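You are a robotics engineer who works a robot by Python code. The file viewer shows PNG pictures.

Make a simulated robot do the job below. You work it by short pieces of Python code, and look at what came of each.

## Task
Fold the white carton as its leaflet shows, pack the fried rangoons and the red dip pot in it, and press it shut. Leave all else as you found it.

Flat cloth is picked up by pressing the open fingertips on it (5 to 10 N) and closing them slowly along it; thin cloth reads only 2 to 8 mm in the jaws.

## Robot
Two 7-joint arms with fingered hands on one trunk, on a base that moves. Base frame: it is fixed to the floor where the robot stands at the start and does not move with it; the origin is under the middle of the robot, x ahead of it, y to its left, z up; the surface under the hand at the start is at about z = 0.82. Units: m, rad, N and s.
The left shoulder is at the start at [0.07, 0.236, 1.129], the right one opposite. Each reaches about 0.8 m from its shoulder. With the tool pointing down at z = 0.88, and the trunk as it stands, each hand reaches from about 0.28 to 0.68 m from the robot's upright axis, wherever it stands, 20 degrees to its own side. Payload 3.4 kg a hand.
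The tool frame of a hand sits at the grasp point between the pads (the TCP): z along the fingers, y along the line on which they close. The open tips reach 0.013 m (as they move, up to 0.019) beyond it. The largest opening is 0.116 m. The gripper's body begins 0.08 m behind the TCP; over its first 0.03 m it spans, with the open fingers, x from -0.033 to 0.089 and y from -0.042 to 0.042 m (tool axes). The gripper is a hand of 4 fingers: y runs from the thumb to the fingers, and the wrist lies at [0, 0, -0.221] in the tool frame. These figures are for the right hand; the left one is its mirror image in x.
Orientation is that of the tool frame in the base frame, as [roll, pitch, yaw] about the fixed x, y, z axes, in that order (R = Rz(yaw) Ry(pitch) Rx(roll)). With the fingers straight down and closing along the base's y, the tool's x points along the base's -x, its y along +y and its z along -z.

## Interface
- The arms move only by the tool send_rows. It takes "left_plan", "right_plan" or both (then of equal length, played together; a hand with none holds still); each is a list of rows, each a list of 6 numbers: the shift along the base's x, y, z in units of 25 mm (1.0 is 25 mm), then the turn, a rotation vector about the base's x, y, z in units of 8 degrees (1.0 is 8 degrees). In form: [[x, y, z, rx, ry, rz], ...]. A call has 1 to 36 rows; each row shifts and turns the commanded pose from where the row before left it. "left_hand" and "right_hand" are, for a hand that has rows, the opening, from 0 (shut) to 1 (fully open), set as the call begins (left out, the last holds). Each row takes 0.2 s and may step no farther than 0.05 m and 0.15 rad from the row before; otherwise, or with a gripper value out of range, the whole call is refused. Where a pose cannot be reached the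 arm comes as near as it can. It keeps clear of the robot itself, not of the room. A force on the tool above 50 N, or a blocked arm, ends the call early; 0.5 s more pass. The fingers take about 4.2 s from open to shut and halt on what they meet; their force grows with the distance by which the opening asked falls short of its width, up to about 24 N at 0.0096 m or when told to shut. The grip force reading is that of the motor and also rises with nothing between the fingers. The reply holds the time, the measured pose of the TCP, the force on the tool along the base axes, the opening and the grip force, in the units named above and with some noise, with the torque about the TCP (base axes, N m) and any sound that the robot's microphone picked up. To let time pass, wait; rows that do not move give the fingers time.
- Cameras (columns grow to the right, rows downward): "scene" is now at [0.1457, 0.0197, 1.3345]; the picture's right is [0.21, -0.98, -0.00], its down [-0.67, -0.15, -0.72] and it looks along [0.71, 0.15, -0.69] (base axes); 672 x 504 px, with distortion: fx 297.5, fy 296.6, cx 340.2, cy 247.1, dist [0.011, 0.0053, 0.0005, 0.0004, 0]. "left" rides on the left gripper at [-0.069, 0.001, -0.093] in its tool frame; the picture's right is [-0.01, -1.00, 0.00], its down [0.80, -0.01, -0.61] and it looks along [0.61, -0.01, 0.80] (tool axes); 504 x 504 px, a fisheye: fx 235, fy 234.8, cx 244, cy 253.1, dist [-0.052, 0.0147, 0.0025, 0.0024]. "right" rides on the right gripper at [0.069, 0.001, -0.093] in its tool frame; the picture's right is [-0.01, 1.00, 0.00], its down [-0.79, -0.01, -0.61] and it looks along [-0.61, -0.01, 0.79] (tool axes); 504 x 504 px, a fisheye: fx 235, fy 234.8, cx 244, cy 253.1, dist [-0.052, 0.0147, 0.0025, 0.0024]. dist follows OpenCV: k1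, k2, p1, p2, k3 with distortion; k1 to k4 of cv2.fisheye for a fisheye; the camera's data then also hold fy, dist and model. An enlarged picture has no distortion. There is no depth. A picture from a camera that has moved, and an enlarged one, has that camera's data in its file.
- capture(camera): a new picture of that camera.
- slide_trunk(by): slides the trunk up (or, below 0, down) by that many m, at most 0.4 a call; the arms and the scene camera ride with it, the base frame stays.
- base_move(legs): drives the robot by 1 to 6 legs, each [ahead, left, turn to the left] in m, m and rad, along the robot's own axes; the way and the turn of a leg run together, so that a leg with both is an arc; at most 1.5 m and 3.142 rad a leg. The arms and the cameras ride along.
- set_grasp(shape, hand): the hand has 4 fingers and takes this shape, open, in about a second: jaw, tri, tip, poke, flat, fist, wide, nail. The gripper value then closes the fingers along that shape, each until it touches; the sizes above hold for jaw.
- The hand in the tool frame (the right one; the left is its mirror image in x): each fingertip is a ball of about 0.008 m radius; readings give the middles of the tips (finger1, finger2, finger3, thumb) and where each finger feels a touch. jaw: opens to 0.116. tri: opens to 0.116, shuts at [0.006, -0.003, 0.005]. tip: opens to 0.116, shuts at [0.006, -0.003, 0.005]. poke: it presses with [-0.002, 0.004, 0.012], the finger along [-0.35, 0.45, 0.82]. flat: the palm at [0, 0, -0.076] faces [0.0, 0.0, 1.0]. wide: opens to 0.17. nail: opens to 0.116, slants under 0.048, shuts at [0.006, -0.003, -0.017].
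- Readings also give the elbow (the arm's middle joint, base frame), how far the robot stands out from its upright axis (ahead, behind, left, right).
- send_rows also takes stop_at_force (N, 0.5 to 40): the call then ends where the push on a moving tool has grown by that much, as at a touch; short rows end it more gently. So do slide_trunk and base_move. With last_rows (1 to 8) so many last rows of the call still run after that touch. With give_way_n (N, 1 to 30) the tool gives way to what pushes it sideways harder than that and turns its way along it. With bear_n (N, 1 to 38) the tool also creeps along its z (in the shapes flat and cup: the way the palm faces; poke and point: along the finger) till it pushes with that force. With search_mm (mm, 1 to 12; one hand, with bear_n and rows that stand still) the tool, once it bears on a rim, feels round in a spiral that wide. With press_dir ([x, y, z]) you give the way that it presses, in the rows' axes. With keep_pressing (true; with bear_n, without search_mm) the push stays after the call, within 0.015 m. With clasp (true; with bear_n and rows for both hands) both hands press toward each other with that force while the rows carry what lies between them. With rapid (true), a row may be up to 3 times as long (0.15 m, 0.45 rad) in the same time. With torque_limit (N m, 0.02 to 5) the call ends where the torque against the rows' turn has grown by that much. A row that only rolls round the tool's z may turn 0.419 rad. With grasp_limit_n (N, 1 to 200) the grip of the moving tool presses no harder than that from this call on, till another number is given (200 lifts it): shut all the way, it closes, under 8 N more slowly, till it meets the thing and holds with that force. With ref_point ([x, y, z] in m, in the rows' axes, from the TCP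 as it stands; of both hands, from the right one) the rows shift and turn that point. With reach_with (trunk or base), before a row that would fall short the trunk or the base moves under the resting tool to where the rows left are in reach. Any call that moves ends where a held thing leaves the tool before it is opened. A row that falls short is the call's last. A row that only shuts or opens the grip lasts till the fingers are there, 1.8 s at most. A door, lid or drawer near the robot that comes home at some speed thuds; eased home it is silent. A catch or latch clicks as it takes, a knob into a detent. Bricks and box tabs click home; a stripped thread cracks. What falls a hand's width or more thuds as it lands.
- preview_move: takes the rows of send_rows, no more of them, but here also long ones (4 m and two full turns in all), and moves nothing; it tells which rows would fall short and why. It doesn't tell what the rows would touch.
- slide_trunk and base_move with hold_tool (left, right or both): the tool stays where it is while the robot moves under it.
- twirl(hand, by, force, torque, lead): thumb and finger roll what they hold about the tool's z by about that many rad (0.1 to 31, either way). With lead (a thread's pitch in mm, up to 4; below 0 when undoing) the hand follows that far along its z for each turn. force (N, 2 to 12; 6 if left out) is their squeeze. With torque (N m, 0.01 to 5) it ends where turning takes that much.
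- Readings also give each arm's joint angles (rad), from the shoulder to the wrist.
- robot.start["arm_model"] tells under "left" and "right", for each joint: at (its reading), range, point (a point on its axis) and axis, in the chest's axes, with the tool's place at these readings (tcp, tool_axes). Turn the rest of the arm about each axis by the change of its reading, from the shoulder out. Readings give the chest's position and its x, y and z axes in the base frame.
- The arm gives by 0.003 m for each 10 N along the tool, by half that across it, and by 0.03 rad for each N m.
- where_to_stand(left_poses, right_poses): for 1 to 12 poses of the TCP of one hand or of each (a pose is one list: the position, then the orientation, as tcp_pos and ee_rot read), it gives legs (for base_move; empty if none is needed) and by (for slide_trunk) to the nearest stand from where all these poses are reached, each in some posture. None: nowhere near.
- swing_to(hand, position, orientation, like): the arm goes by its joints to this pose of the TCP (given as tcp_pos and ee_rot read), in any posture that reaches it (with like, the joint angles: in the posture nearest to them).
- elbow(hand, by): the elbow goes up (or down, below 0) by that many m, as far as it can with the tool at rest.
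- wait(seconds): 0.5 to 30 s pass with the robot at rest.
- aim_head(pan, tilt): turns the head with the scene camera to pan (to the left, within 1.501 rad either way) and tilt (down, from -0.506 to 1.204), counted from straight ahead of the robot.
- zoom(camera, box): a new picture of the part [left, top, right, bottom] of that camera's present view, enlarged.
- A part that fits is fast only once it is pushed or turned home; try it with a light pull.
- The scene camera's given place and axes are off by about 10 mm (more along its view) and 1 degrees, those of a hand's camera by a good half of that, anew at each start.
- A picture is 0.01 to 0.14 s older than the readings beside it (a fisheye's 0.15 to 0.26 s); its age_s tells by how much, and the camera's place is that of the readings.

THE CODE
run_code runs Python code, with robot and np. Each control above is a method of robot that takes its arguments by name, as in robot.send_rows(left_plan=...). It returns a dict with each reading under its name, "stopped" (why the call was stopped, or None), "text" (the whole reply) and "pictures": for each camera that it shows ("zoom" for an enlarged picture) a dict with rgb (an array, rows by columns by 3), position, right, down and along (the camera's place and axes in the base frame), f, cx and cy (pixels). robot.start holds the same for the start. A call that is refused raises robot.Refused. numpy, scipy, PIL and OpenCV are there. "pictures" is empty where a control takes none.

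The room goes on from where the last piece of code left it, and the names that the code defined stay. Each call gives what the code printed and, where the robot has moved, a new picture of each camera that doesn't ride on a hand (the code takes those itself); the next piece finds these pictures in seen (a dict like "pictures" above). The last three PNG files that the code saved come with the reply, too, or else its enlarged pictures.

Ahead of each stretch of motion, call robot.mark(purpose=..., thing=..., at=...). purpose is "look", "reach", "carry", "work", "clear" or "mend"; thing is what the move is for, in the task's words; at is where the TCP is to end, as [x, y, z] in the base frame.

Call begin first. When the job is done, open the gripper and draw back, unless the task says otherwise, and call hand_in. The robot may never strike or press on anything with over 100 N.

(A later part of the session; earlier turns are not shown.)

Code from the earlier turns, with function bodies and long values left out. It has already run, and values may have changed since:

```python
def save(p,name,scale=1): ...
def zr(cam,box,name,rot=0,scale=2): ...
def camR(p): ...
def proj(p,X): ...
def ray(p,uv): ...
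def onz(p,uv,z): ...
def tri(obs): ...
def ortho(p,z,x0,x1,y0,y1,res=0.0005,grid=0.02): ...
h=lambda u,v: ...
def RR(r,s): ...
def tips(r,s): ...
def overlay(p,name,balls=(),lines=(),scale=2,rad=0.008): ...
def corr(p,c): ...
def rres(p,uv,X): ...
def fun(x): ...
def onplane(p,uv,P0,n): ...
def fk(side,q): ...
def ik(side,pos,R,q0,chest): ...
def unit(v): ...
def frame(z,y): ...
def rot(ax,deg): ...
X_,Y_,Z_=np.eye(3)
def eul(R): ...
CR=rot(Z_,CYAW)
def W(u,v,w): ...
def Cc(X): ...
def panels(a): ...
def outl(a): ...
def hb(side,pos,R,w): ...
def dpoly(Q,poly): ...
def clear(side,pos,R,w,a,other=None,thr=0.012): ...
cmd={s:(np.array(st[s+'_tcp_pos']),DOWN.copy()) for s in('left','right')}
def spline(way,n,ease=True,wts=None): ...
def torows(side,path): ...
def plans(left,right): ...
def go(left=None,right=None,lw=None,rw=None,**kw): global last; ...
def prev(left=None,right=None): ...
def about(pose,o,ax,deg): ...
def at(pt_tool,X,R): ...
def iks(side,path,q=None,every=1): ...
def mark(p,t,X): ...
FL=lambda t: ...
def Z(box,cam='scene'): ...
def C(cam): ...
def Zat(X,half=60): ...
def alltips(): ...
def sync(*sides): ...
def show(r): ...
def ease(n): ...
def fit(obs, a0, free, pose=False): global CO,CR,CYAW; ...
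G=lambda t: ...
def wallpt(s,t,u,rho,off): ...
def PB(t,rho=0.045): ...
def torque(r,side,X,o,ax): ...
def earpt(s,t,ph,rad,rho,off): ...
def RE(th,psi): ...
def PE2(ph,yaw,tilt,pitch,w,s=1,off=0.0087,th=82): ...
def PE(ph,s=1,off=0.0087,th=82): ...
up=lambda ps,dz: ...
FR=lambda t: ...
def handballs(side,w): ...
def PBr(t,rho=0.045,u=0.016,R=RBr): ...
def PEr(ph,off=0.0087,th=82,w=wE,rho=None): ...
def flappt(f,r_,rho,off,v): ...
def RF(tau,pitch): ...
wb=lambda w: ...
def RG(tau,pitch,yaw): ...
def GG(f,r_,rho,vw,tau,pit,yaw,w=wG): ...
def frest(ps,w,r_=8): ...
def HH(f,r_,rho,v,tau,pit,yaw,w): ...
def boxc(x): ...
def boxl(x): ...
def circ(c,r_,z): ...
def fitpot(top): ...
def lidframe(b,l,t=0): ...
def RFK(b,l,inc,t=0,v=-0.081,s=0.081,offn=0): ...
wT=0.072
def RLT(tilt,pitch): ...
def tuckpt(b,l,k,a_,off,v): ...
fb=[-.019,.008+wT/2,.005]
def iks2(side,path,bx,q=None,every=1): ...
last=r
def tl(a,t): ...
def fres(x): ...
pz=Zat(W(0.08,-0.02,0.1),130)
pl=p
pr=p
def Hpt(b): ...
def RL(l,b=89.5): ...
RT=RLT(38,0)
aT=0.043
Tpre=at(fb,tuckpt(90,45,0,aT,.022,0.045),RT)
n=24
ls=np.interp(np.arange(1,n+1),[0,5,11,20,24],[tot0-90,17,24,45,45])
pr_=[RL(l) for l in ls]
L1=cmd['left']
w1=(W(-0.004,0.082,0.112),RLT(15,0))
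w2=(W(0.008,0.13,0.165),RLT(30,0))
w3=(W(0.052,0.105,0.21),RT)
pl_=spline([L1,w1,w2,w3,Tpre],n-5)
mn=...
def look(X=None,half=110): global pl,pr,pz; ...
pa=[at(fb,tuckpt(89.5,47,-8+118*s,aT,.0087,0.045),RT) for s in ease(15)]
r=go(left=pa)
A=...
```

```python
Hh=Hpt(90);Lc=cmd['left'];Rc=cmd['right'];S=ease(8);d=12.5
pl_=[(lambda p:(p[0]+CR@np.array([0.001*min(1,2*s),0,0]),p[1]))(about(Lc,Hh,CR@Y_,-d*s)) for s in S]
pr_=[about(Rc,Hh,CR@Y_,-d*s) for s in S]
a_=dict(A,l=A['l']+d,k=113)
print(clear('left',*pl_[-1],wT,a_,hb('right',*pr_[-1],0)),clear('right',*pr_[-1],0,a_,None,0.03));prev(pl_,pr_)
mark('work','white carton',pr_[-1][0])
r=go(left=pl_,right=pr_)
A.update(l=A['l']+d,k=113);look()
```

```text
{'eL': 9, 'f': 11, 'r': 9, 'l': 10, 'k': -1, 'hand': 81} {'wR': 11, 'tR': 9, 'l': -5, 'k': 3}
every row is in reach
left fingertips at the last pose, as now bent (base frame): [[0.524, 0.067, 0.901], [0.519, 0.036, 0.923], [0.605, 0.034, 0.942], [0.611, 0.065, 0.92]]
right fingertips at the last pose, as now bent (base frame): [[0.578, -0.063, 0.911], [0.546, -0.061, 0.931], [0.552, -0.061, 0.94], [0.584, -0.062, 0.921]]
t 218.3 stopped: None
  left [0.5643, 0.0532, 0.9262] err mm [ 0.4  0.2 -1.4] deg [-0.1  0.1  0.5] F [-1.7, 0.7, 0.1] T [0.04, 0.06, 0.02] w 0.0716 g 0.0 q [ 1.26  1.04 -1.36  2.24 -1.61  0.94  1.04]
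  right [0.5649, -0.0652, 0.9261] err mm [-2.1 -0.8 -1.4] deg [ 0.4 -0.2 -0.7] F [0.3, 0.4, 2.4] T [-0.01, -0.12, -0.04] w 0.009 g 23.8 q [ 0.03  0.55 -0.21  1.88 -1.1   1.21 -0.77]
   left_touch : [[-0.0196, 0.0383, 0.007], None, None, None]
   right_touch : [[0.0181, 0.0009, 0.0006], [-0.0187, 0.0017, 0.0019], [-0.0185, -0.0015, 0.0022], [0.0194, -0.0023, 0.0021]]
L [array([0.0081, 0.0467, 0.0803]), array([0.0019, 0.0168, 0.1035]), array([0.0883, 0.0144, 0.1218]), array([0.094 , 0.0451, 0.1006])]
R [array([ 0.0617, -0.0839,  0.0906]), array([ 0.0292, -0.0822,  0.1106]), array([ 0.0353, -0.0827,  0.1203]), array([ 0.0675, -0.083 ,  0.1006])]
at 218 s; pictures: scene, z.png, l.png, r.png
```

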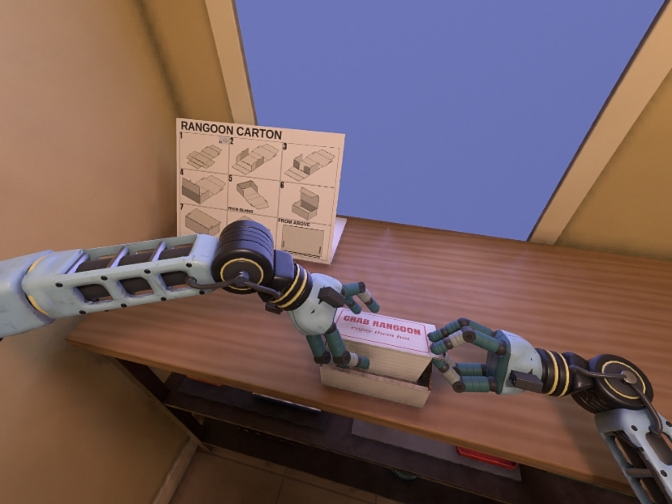

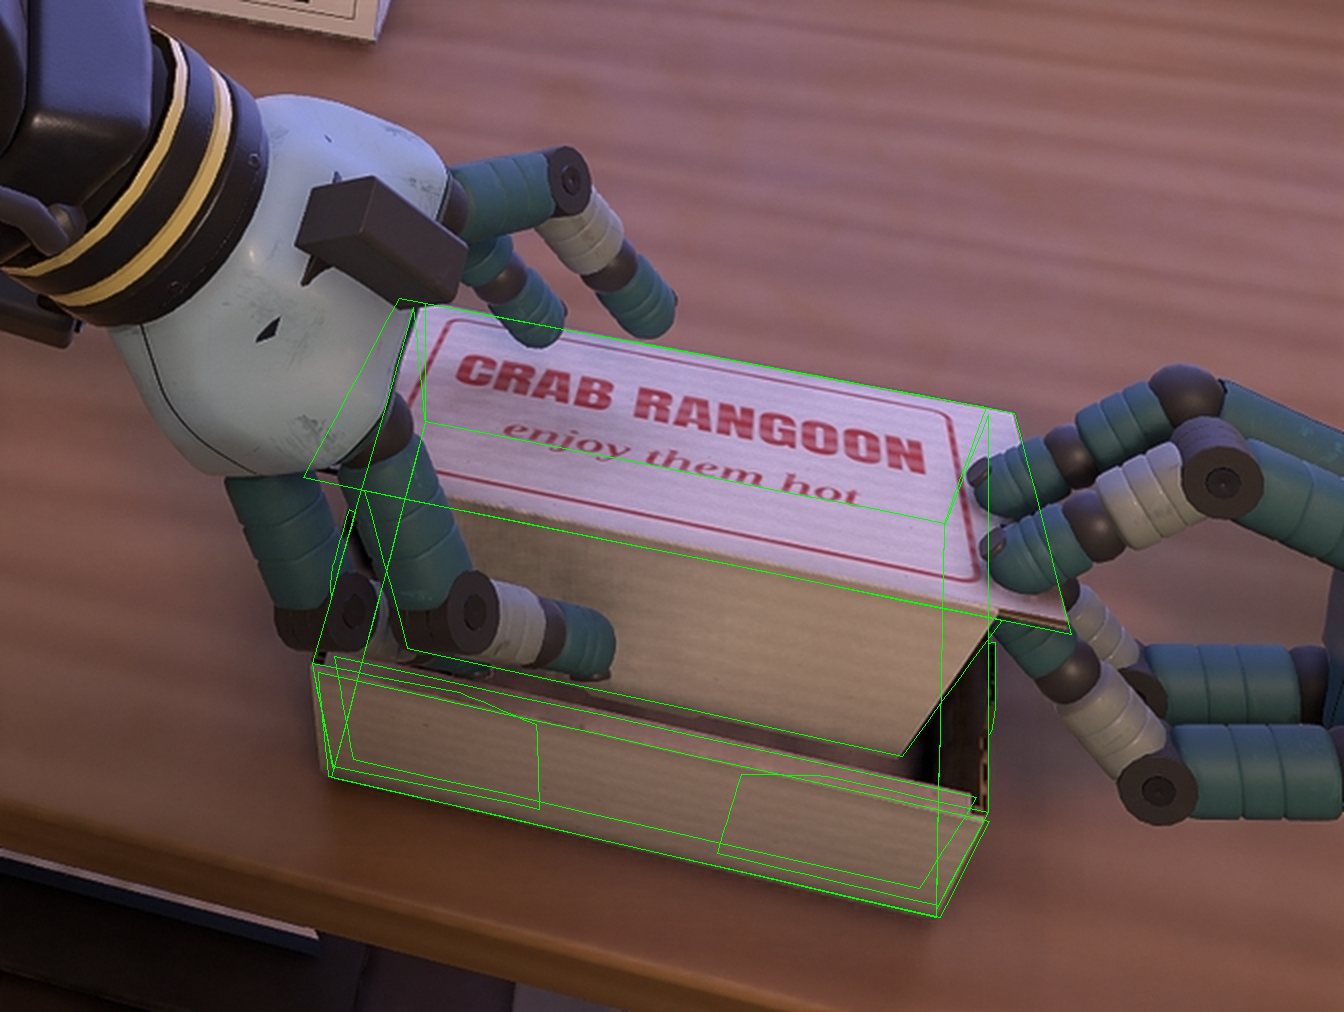

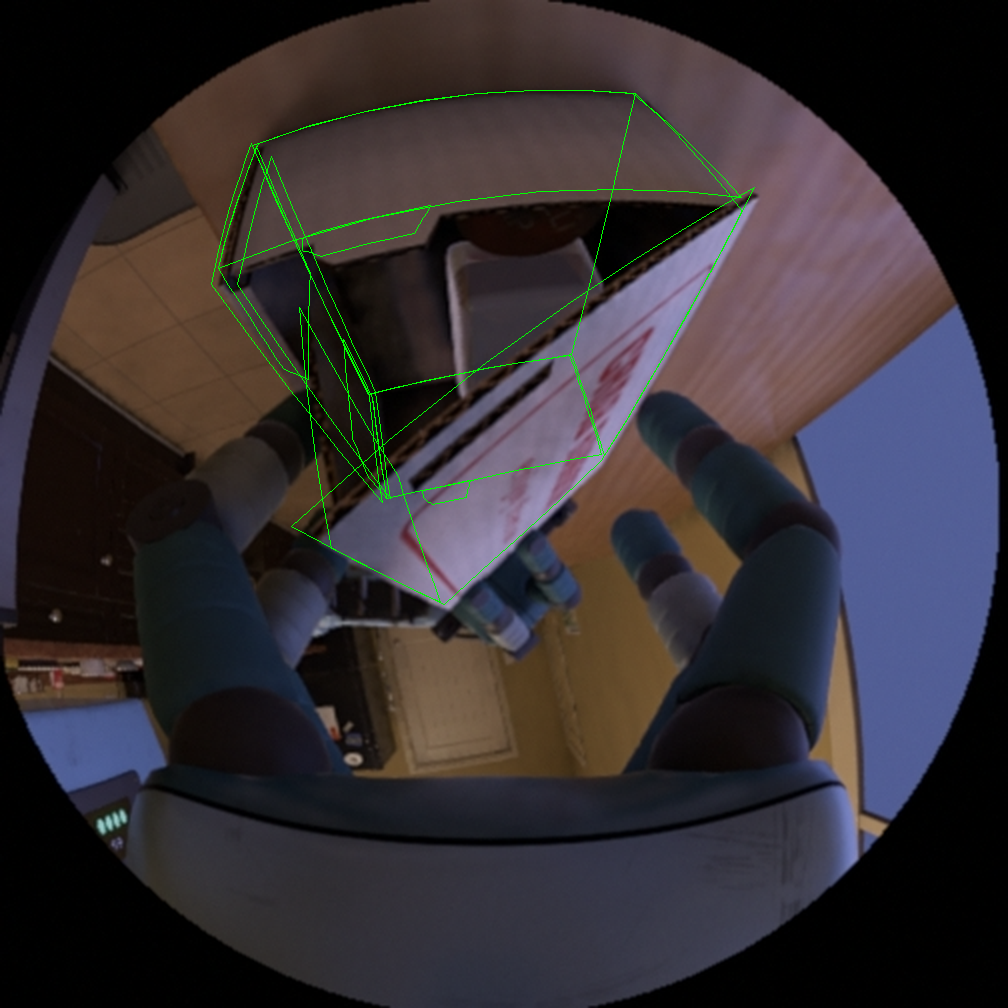

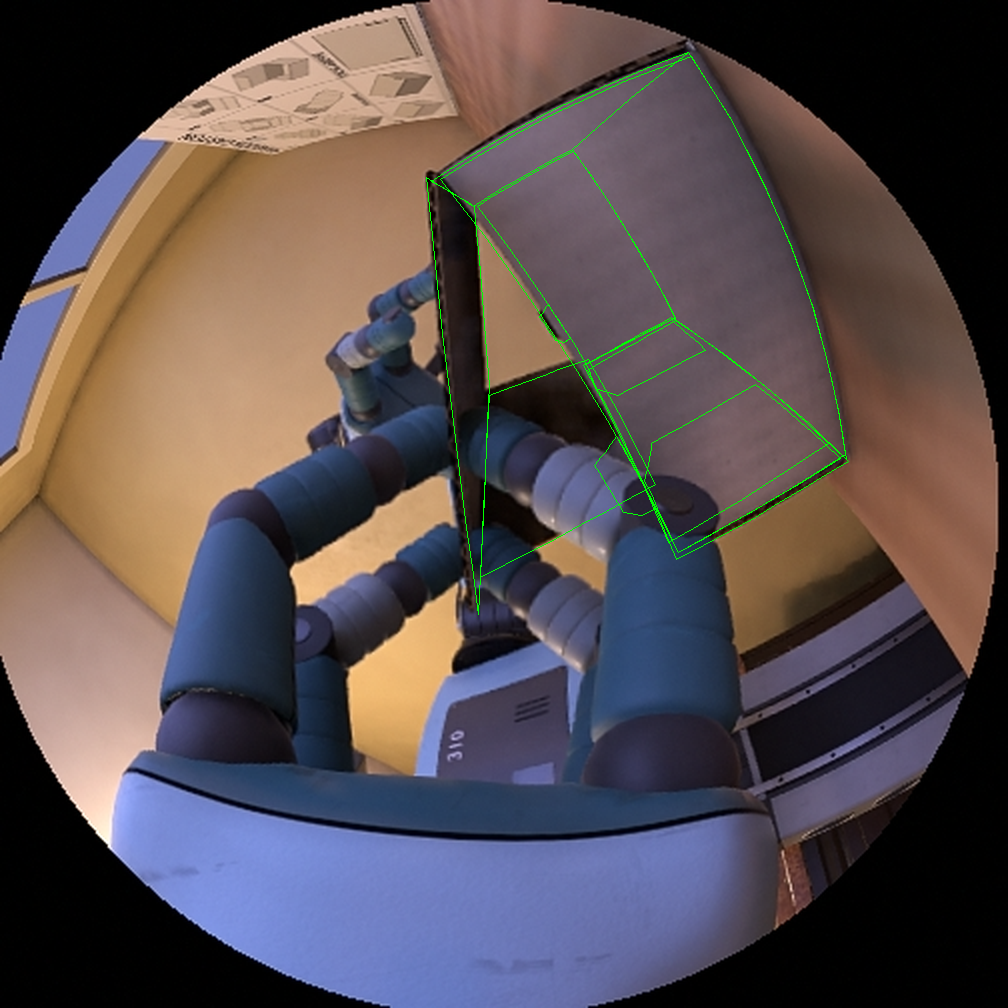

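```python
A.update(l=59)
Lc=cmd['left'];Rc=cmd['right'];S=ease(4);d=8.5
pl1=[(Lc[0]+CR@np.array([-0.007*s,0,0.001*s]),Lc[1]) for s in S]
pr1=[about(Rc,Hh,CR@Y_,-d*s) for s in S]
a_=dict(A,l=A['l']+d,k=105)
def lidpt(l,s,v,off=0.0087,b=90):
    H,e,n=lidframe(b,l);p=H+s*e-off*n;return W(p[0],v,p[2])
sP=0.075
LP=at([0,0.006,.005],lidpt(67.5,sP+0.006,0.0,0.014),RLT(0,0))
Lb=pl1[-1]
w1=(Lb[0]+CR@np.array([-0.014,-0.003,0.022]),RLT(30,8));w2=(W(0.03,0.018,0.138),RLT(18,3))
pl2=spline([Lb,w1,w2,LP],14,wts=[1,1,1.6])
print(clear('right',*pr1[-1],0,a_,None,0.03))
for i,a in enumerate(pl2): print(np.round(Cc(a[0]),3),clear('left',*a,max(0,wT-0.0055*(i+1)),a_,hb('right',*pr1[-1],0),0.02))
prev(pl1+pl2,pr1+[pr1[-1]]*14)
```

```text
{'wR': 3, 'tR': 4, 'eR': 20, 'f': 21, 'r': 20, 'l': -4, 'k': 4}
[0.036 0.034 0.112] {'eL': 15, 'f': 16, 'r': 16, 'l': 11, 'k': 3, 'hand': 84}
[0.032 0.033 0.117] {'l': 11, 'k': 6, 'hand': 84}
[0.029 0.032 0.123] {'l': 10, 'k': 9, 'hand': 84}
[0.026 0.031 0.128] {'l': 10, 'k': 10, 'hand': 82}
[0.026 0.029 0.132] {'l': 10, 'k': 10, 'hand': 80}
[0.027 0.026 0.135] {'l': 10, 'k': 10, 'hand': 76}
[0.029 0.021 0.138] {'l': 11, 'k': 11, 'hand': 71}
[0.031 0.017 0.138] {'l': 11, 'k': 11, 'hand': 66}
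[0.034 0.013 0.136] {'l': 10, 'k': 10, 'hand': 61}
[0.038 0.009 0.133] {'l': 10, 'k': 10, 'hand': 55}
[0.042 0.006 0.128] {'l': 9, 'k': 11, 'hand': 51}
[0.047 0.004 0.123] {'l': 8, 'k': 14, 'hand': 47}
[0.051 0.002 0.117] {'l': 7, 'k': 17, 'hand': 45}
[ 0.054 -0.     0.113] {'l': 4, 'k': 18, 'hand': 43}
every row is in reach
left fingertips at the last pose, as now bent (base frame): [[0.527, 0.038, 0.926], [0.527, 0.0, 0.926], [0.615, 0.001, 0.926], [0.615, 0.039, 0.927]]
right fingertips at the last pose, as now bent (base frame): [[0.574, -0.063, 0.902], [0.539, -0.061, 0.918], [0.544, -0.061, 0.928], [0.578, -0.062, 0.914]]
at 218 s; pictures: scene
```

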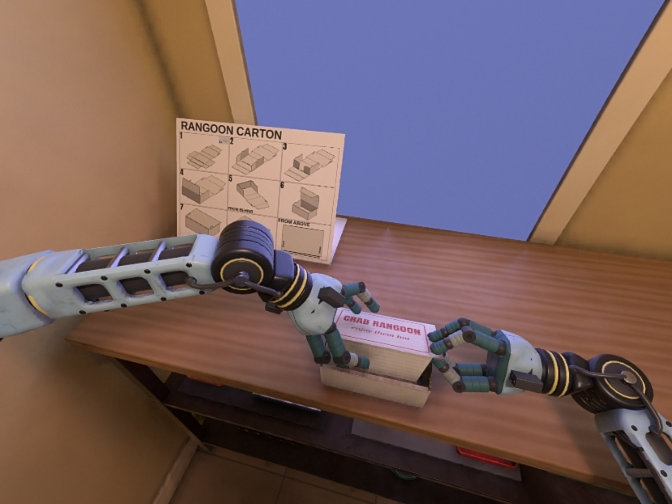

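```python
d=7.0
pr1=[about(Rc,Hh,CR@Y_,-d*s) for s in S]
LP=at([0,0.006,.005],lidpt(66,sP+0.006,0.0,0.0105),RLT(0,0))
w2=(W(0.03,0.018,0.14),RLT(18,3))
pl2=spline([Lb,w1,w2,LP],15,wts=[1,1,1.6])
mark('work','white carton',pr1[-1][0])
r=go(left=pl1,right=pr1)
assert not r['stopped'] and np.linalg.norm(r['right_force'])<10
mark('reach','white carton',LP[0])
r=go(left=pl2,lw=0)
A.update(l=66,k=106);look()
```

```text
t 219.8 stopped: None
  left [0.557, 0.0531, 0.9264] err mm [ 0.1  0.1 -2.2] deg [-0.1  0.   0.3] F [0.3, 0.6, -0.6] T [-0.04, 0.0, 0.03] w 0.0716 g 0.0 q [ 1.26  1.06 -1.36  2.27 -1.62  0.94  1.06]
  right [0.5603, -0.0644, 0.9191] err mm [-2.  -0.   0.1] deg [ 0.4 -0.3 -0.3] F [0.5, 0.7, 0.8] T [-0.02, -0.1, -0.01] w 0.0094 g 24.5 q [ 0.    0.52 -0.19  1.87 -1.12  1.24 -0.91]
   right_touch : [[0.018, -0.0001, 0.001], [-0.02, 0.0016, 0.0024], [-0.0192, -0.0012, 0.0026], [0.0189, -0.0013, 0.0019]]
t 223.4 stopped: None
  left [0.5703, 0.0185, 0.9307] err mm [-0.4 -0.7 -1.8] deg [-0.   0.1  0.5] F [0.4, -0.1, 1.8] T [-0.01, 0.01, -0.01] w 0.0002 g 2.6 q [ 1.6   0.39 -1.53  1.8  -1.53  1.62  1.42]
  right [0.5603, -0.0647, 0.9189] err mm [-2.  -0.3 -0.1] deg [ 0.3 -0.4 -0.3] F [0.4, 1.5, 0.1] T [-0.01, -0.15, -0.01] w 0.0095 g 23.8 q [ 0.    0.52 -0.19  1.88 -1.12  1.24 -0.91]
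   right_touch : [[0.0178, -0.0002, 0.0009], [-0.0192, 0.003, 0.0021], [-0.018, -0.0005, 0.0019], [0.0194, -0.0017, 0.0016]]
L [array([0.0443, 0.0184, 0.106 ]), array([ 0.0475, -0.0197,  0.1044]), array([ 0.0583, -0.0202,  0.1048]), array([0.0583, 0.0181, 0.1054])]
R [array([ 0.0588, -0.0833,  0.0852]), array([ 0.0235, -0.0817,  0.1014]), array([ 0.0289, -0.0822,  0.1114]), array([ 0.0633, -0.0824,  0.0958])]
at 223 s; pictures: scene, z.png, l.png, r.png
```

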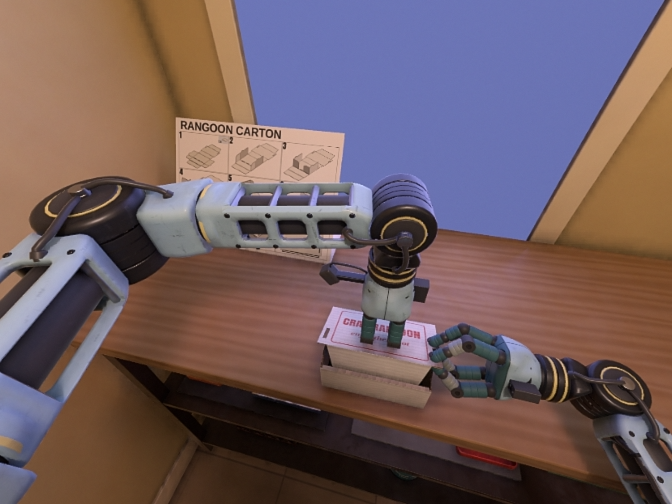

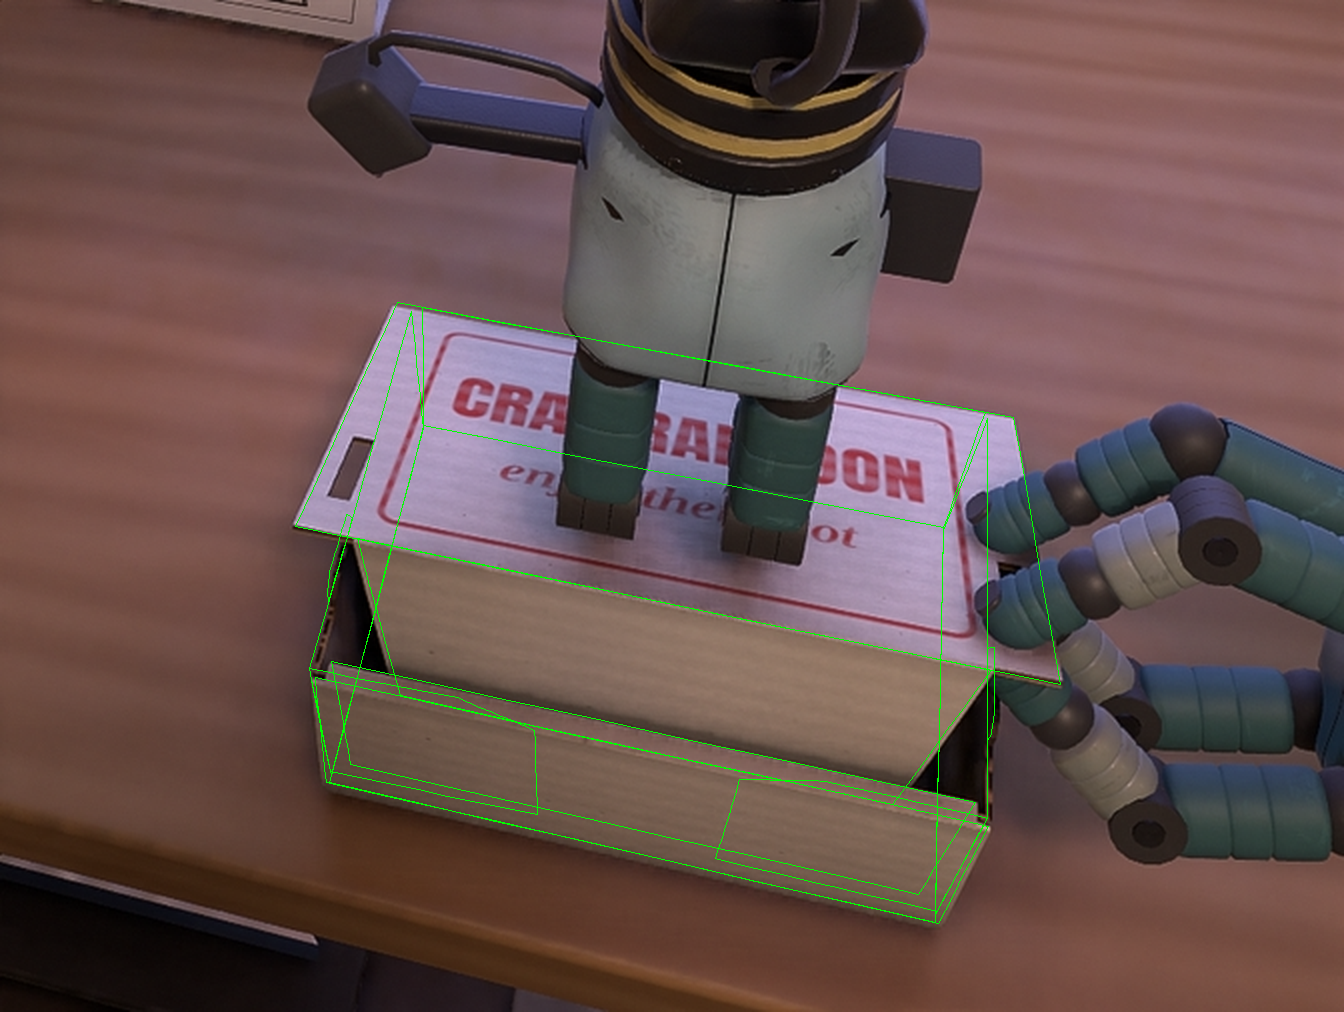

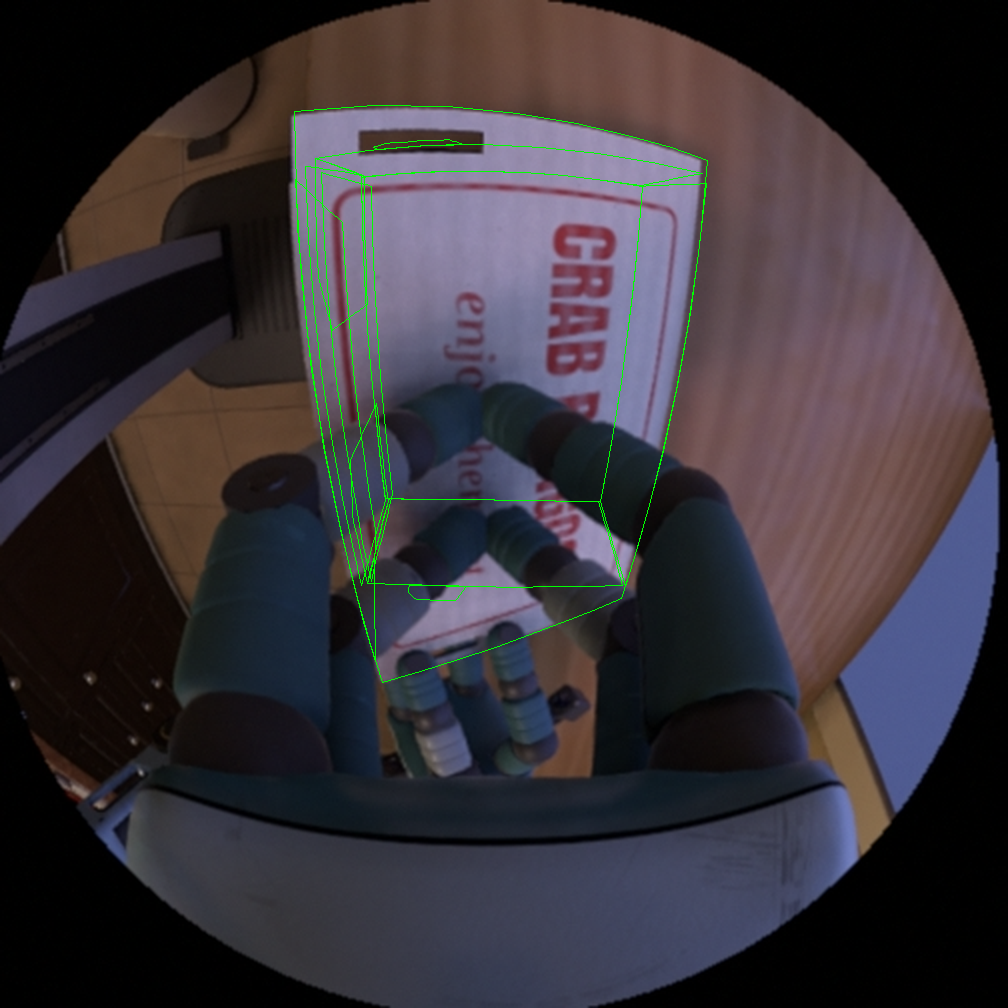

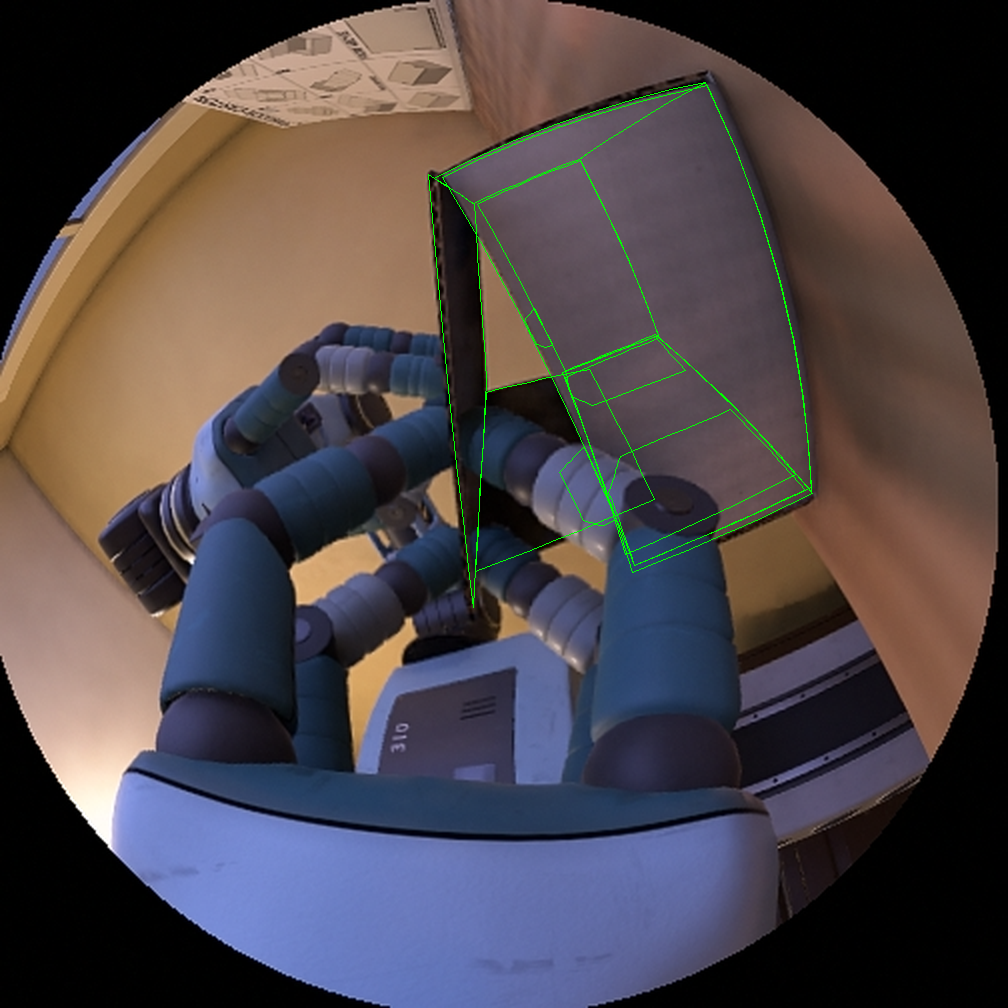

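```python
Rc=cmd['right'];Rout=(Rc[0]+CR@np.array([0,-0.045,0.003]),Rc[1])
mark('clear','white carton',Rout[0])
r=go(right=[Rc]*4+spline([Rc,Rout],5),rw=0.015)
print('R',[np.round(Cc(t),4) for t in tips(last,'right')])
look()
```

```text
t 226.3 stopped: None
  left [0.5703, 0.0186, 0.9308] err mm [-0.4 -0.6 -1.7] deg [-0.1  0.   0.5] F [0.9, 0.0, 1.0] T [-0.03, -0.01, -0.03] w 0.0009 g 3.3 q [ 1.6   0.39 -1.53  1.81 -1.54  1.61  1.42]
  right [0.5608, -0.1099, 0.9202] err mm [-1.4 -0.5 -1.8] deg [ 0.4 -0.  -0.3] F [-0.9, -0.2, -0.9] T [0.04, -0.02, 0.0] w 0.0139 g 0.1 q [-0.03  0.58 -0.09  1.84 -1.03  1.32 -0.94]
R [array([ 0.0544, -0.1246,  0.0772]), array([ 0.0195, -0.1242,  0.095 ]), array([ 0.034 , -0.1239,  0.121 ]), array([ 0.0673, -0.1236,  0.1043])]
L [array([0.0443, 0.0185, 0.1061]), array([ 0.0467, -0.0197,  0.1064]), array([ 0.0596, -0.0187,  0.1059]), array([0.0586, 0.0183, 0.1057])]
R [array([ 0.0544, -0.1246,  0.0772]), array([ 0.0195, -0.1242,  0.095 ]), array([ 0.034 , -0.1239,  0.121 ]), array([ 0.0673, -0.1236,  0.1043])]
at 226 s; pictures: scene, z.png, l.png, r.png
```

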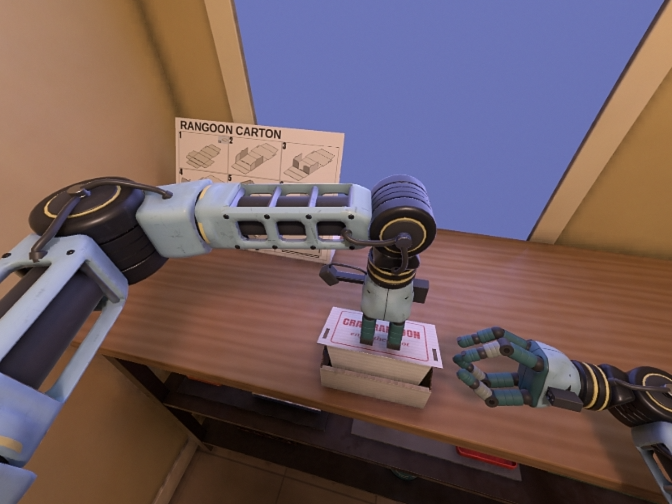

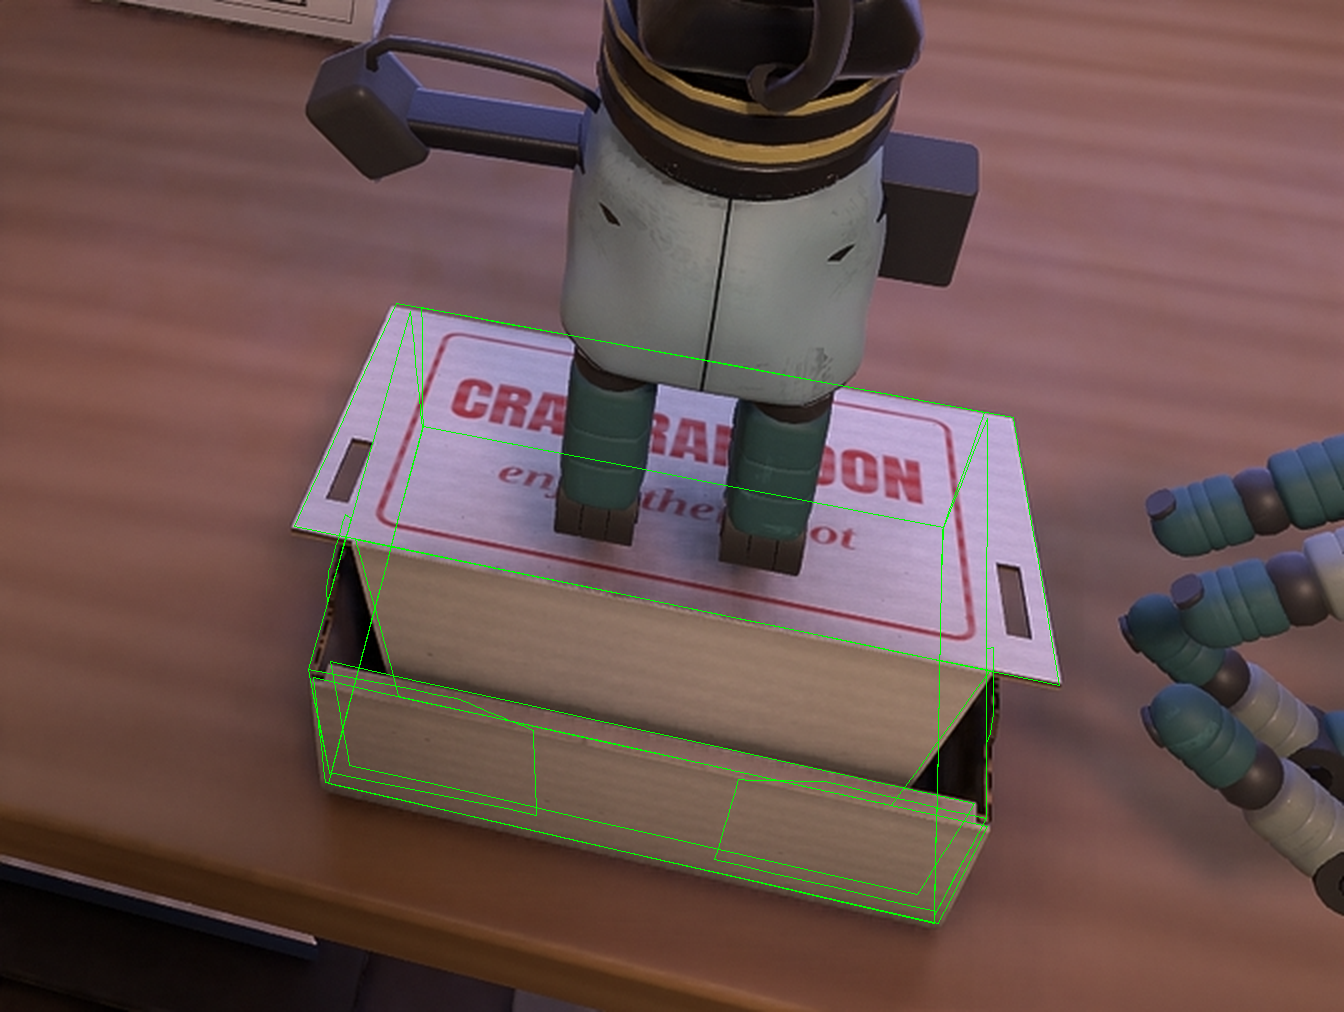

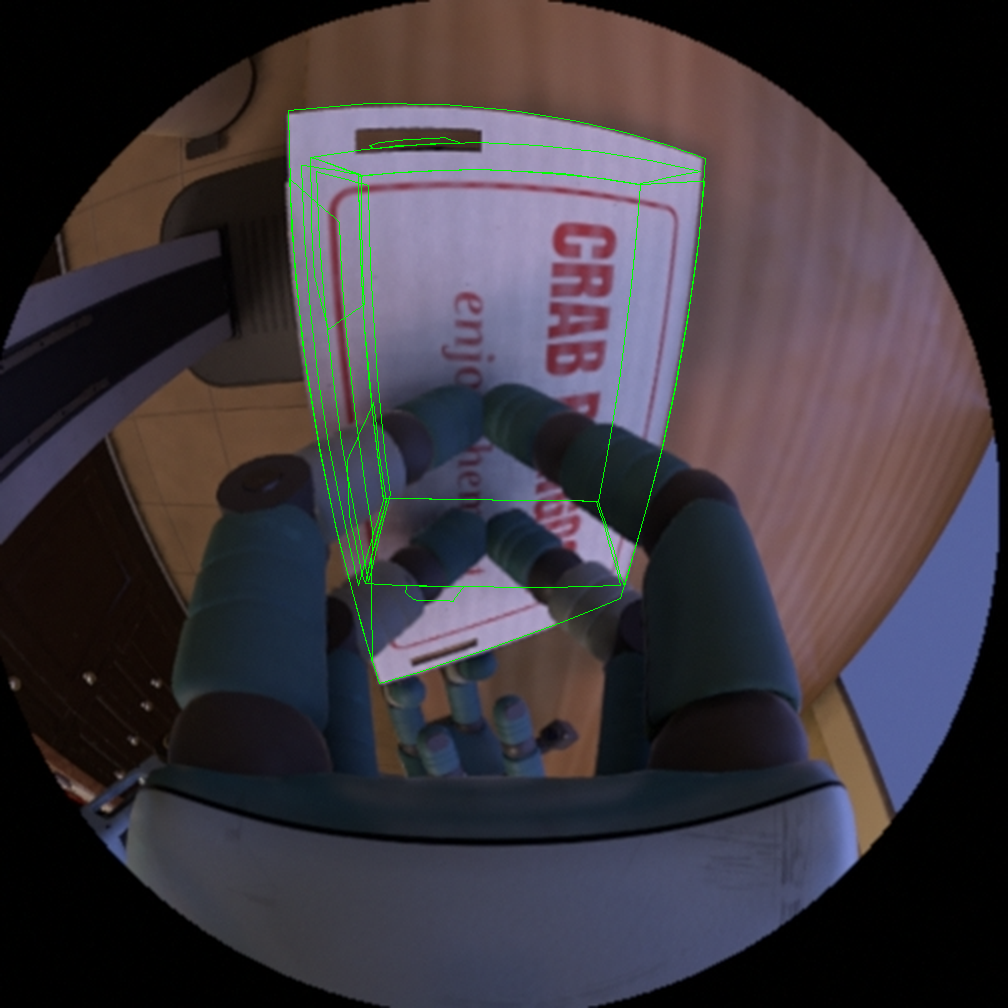

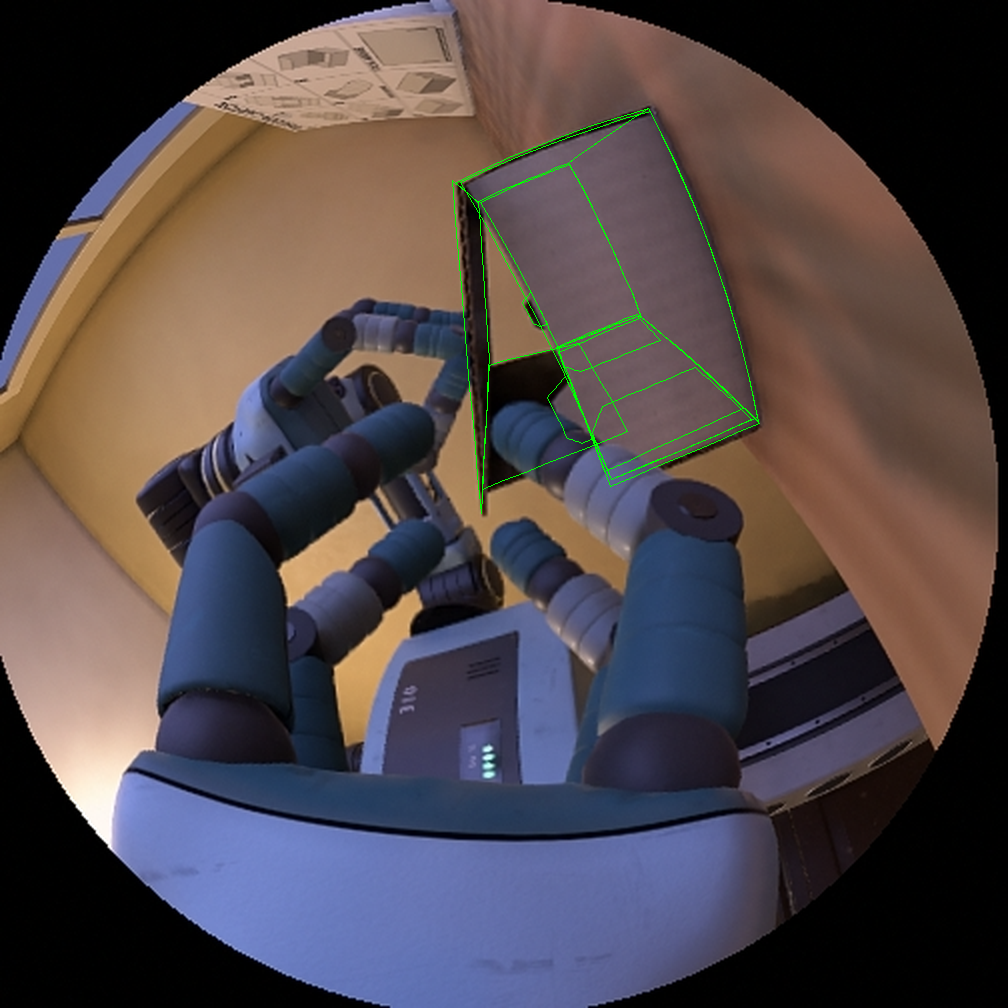

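```python
Lp0=cmd['left']
def LPl(l): return (Lp0[0]+lidpt(l,0.0833-0.002*(l-66)/24,0)-lidpt(66,0.0833,0),Lp0[1])
pa=[LPl(66+17*s) for s in ease(8)]
mark('work','white carton',LPl(90)[0])
r=go(left=pa,stop_at_force=12)
A.update(l=82.5,k=96)
def look2(X=None,half=90):
    global pz,pl,pr
    pz=Zat(W(0.05,0.0,0.06) if X is None else X,half);overlay(pz,'z.png')
    pl=C('left');overlay(pl,'l.png')
    pr=C('right');overlay(pr,'r.png')
    print('L',[np.round(Cc(t),4) for t in tips(last,'left')]);print('R',[np.round(Cc(t),4) for t in tips(last,'right')])
look2()
```

```text
t 228.4 stopped: None
  left [0.5646, 0.0187, 0.9082] err mm [ 1.5 -0.6 -1.1] deg [-0.1  0.   0.5] F [0.3, 0.6, 1.7] T [0.02, 0.01, -0.03] w 0.0002 g 3.1 q [ 1.56  0.4  -1.56  1.84 -1.58  1.58  1.44]
  right [0.5604, -0.1098, 0.9206] err mm [-1.8 -0.4 -1.4] deg [ 0.4 -0.  -0.3] F [-0.5, 0.4, 0.2] T [-0.02, -0.02, -0.01] w 0.0149 g 0.0 q [-0.03  0.58 -0.09  1.84 -1.03  1.32 -0.94]
L [array([0.041 , 0.0182, 0.0847]), array([ 0.041 , -0.0196,  0.0838]), array([ 0.0539, -0.0186,  0.0833]), array([0.0529, 0.0184, 0.0831])]
R [array([ 0.0535, -0.1251,  0.0765]), array([ 0.0205, -0.123 ,  0.0948]), array([ 0.0337, -0.1256,  0.1216]), array([ 0.0669, -0.1235,  0.1047])]
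at 228 s; pictures: scene, z.png, l.png, r.png
```

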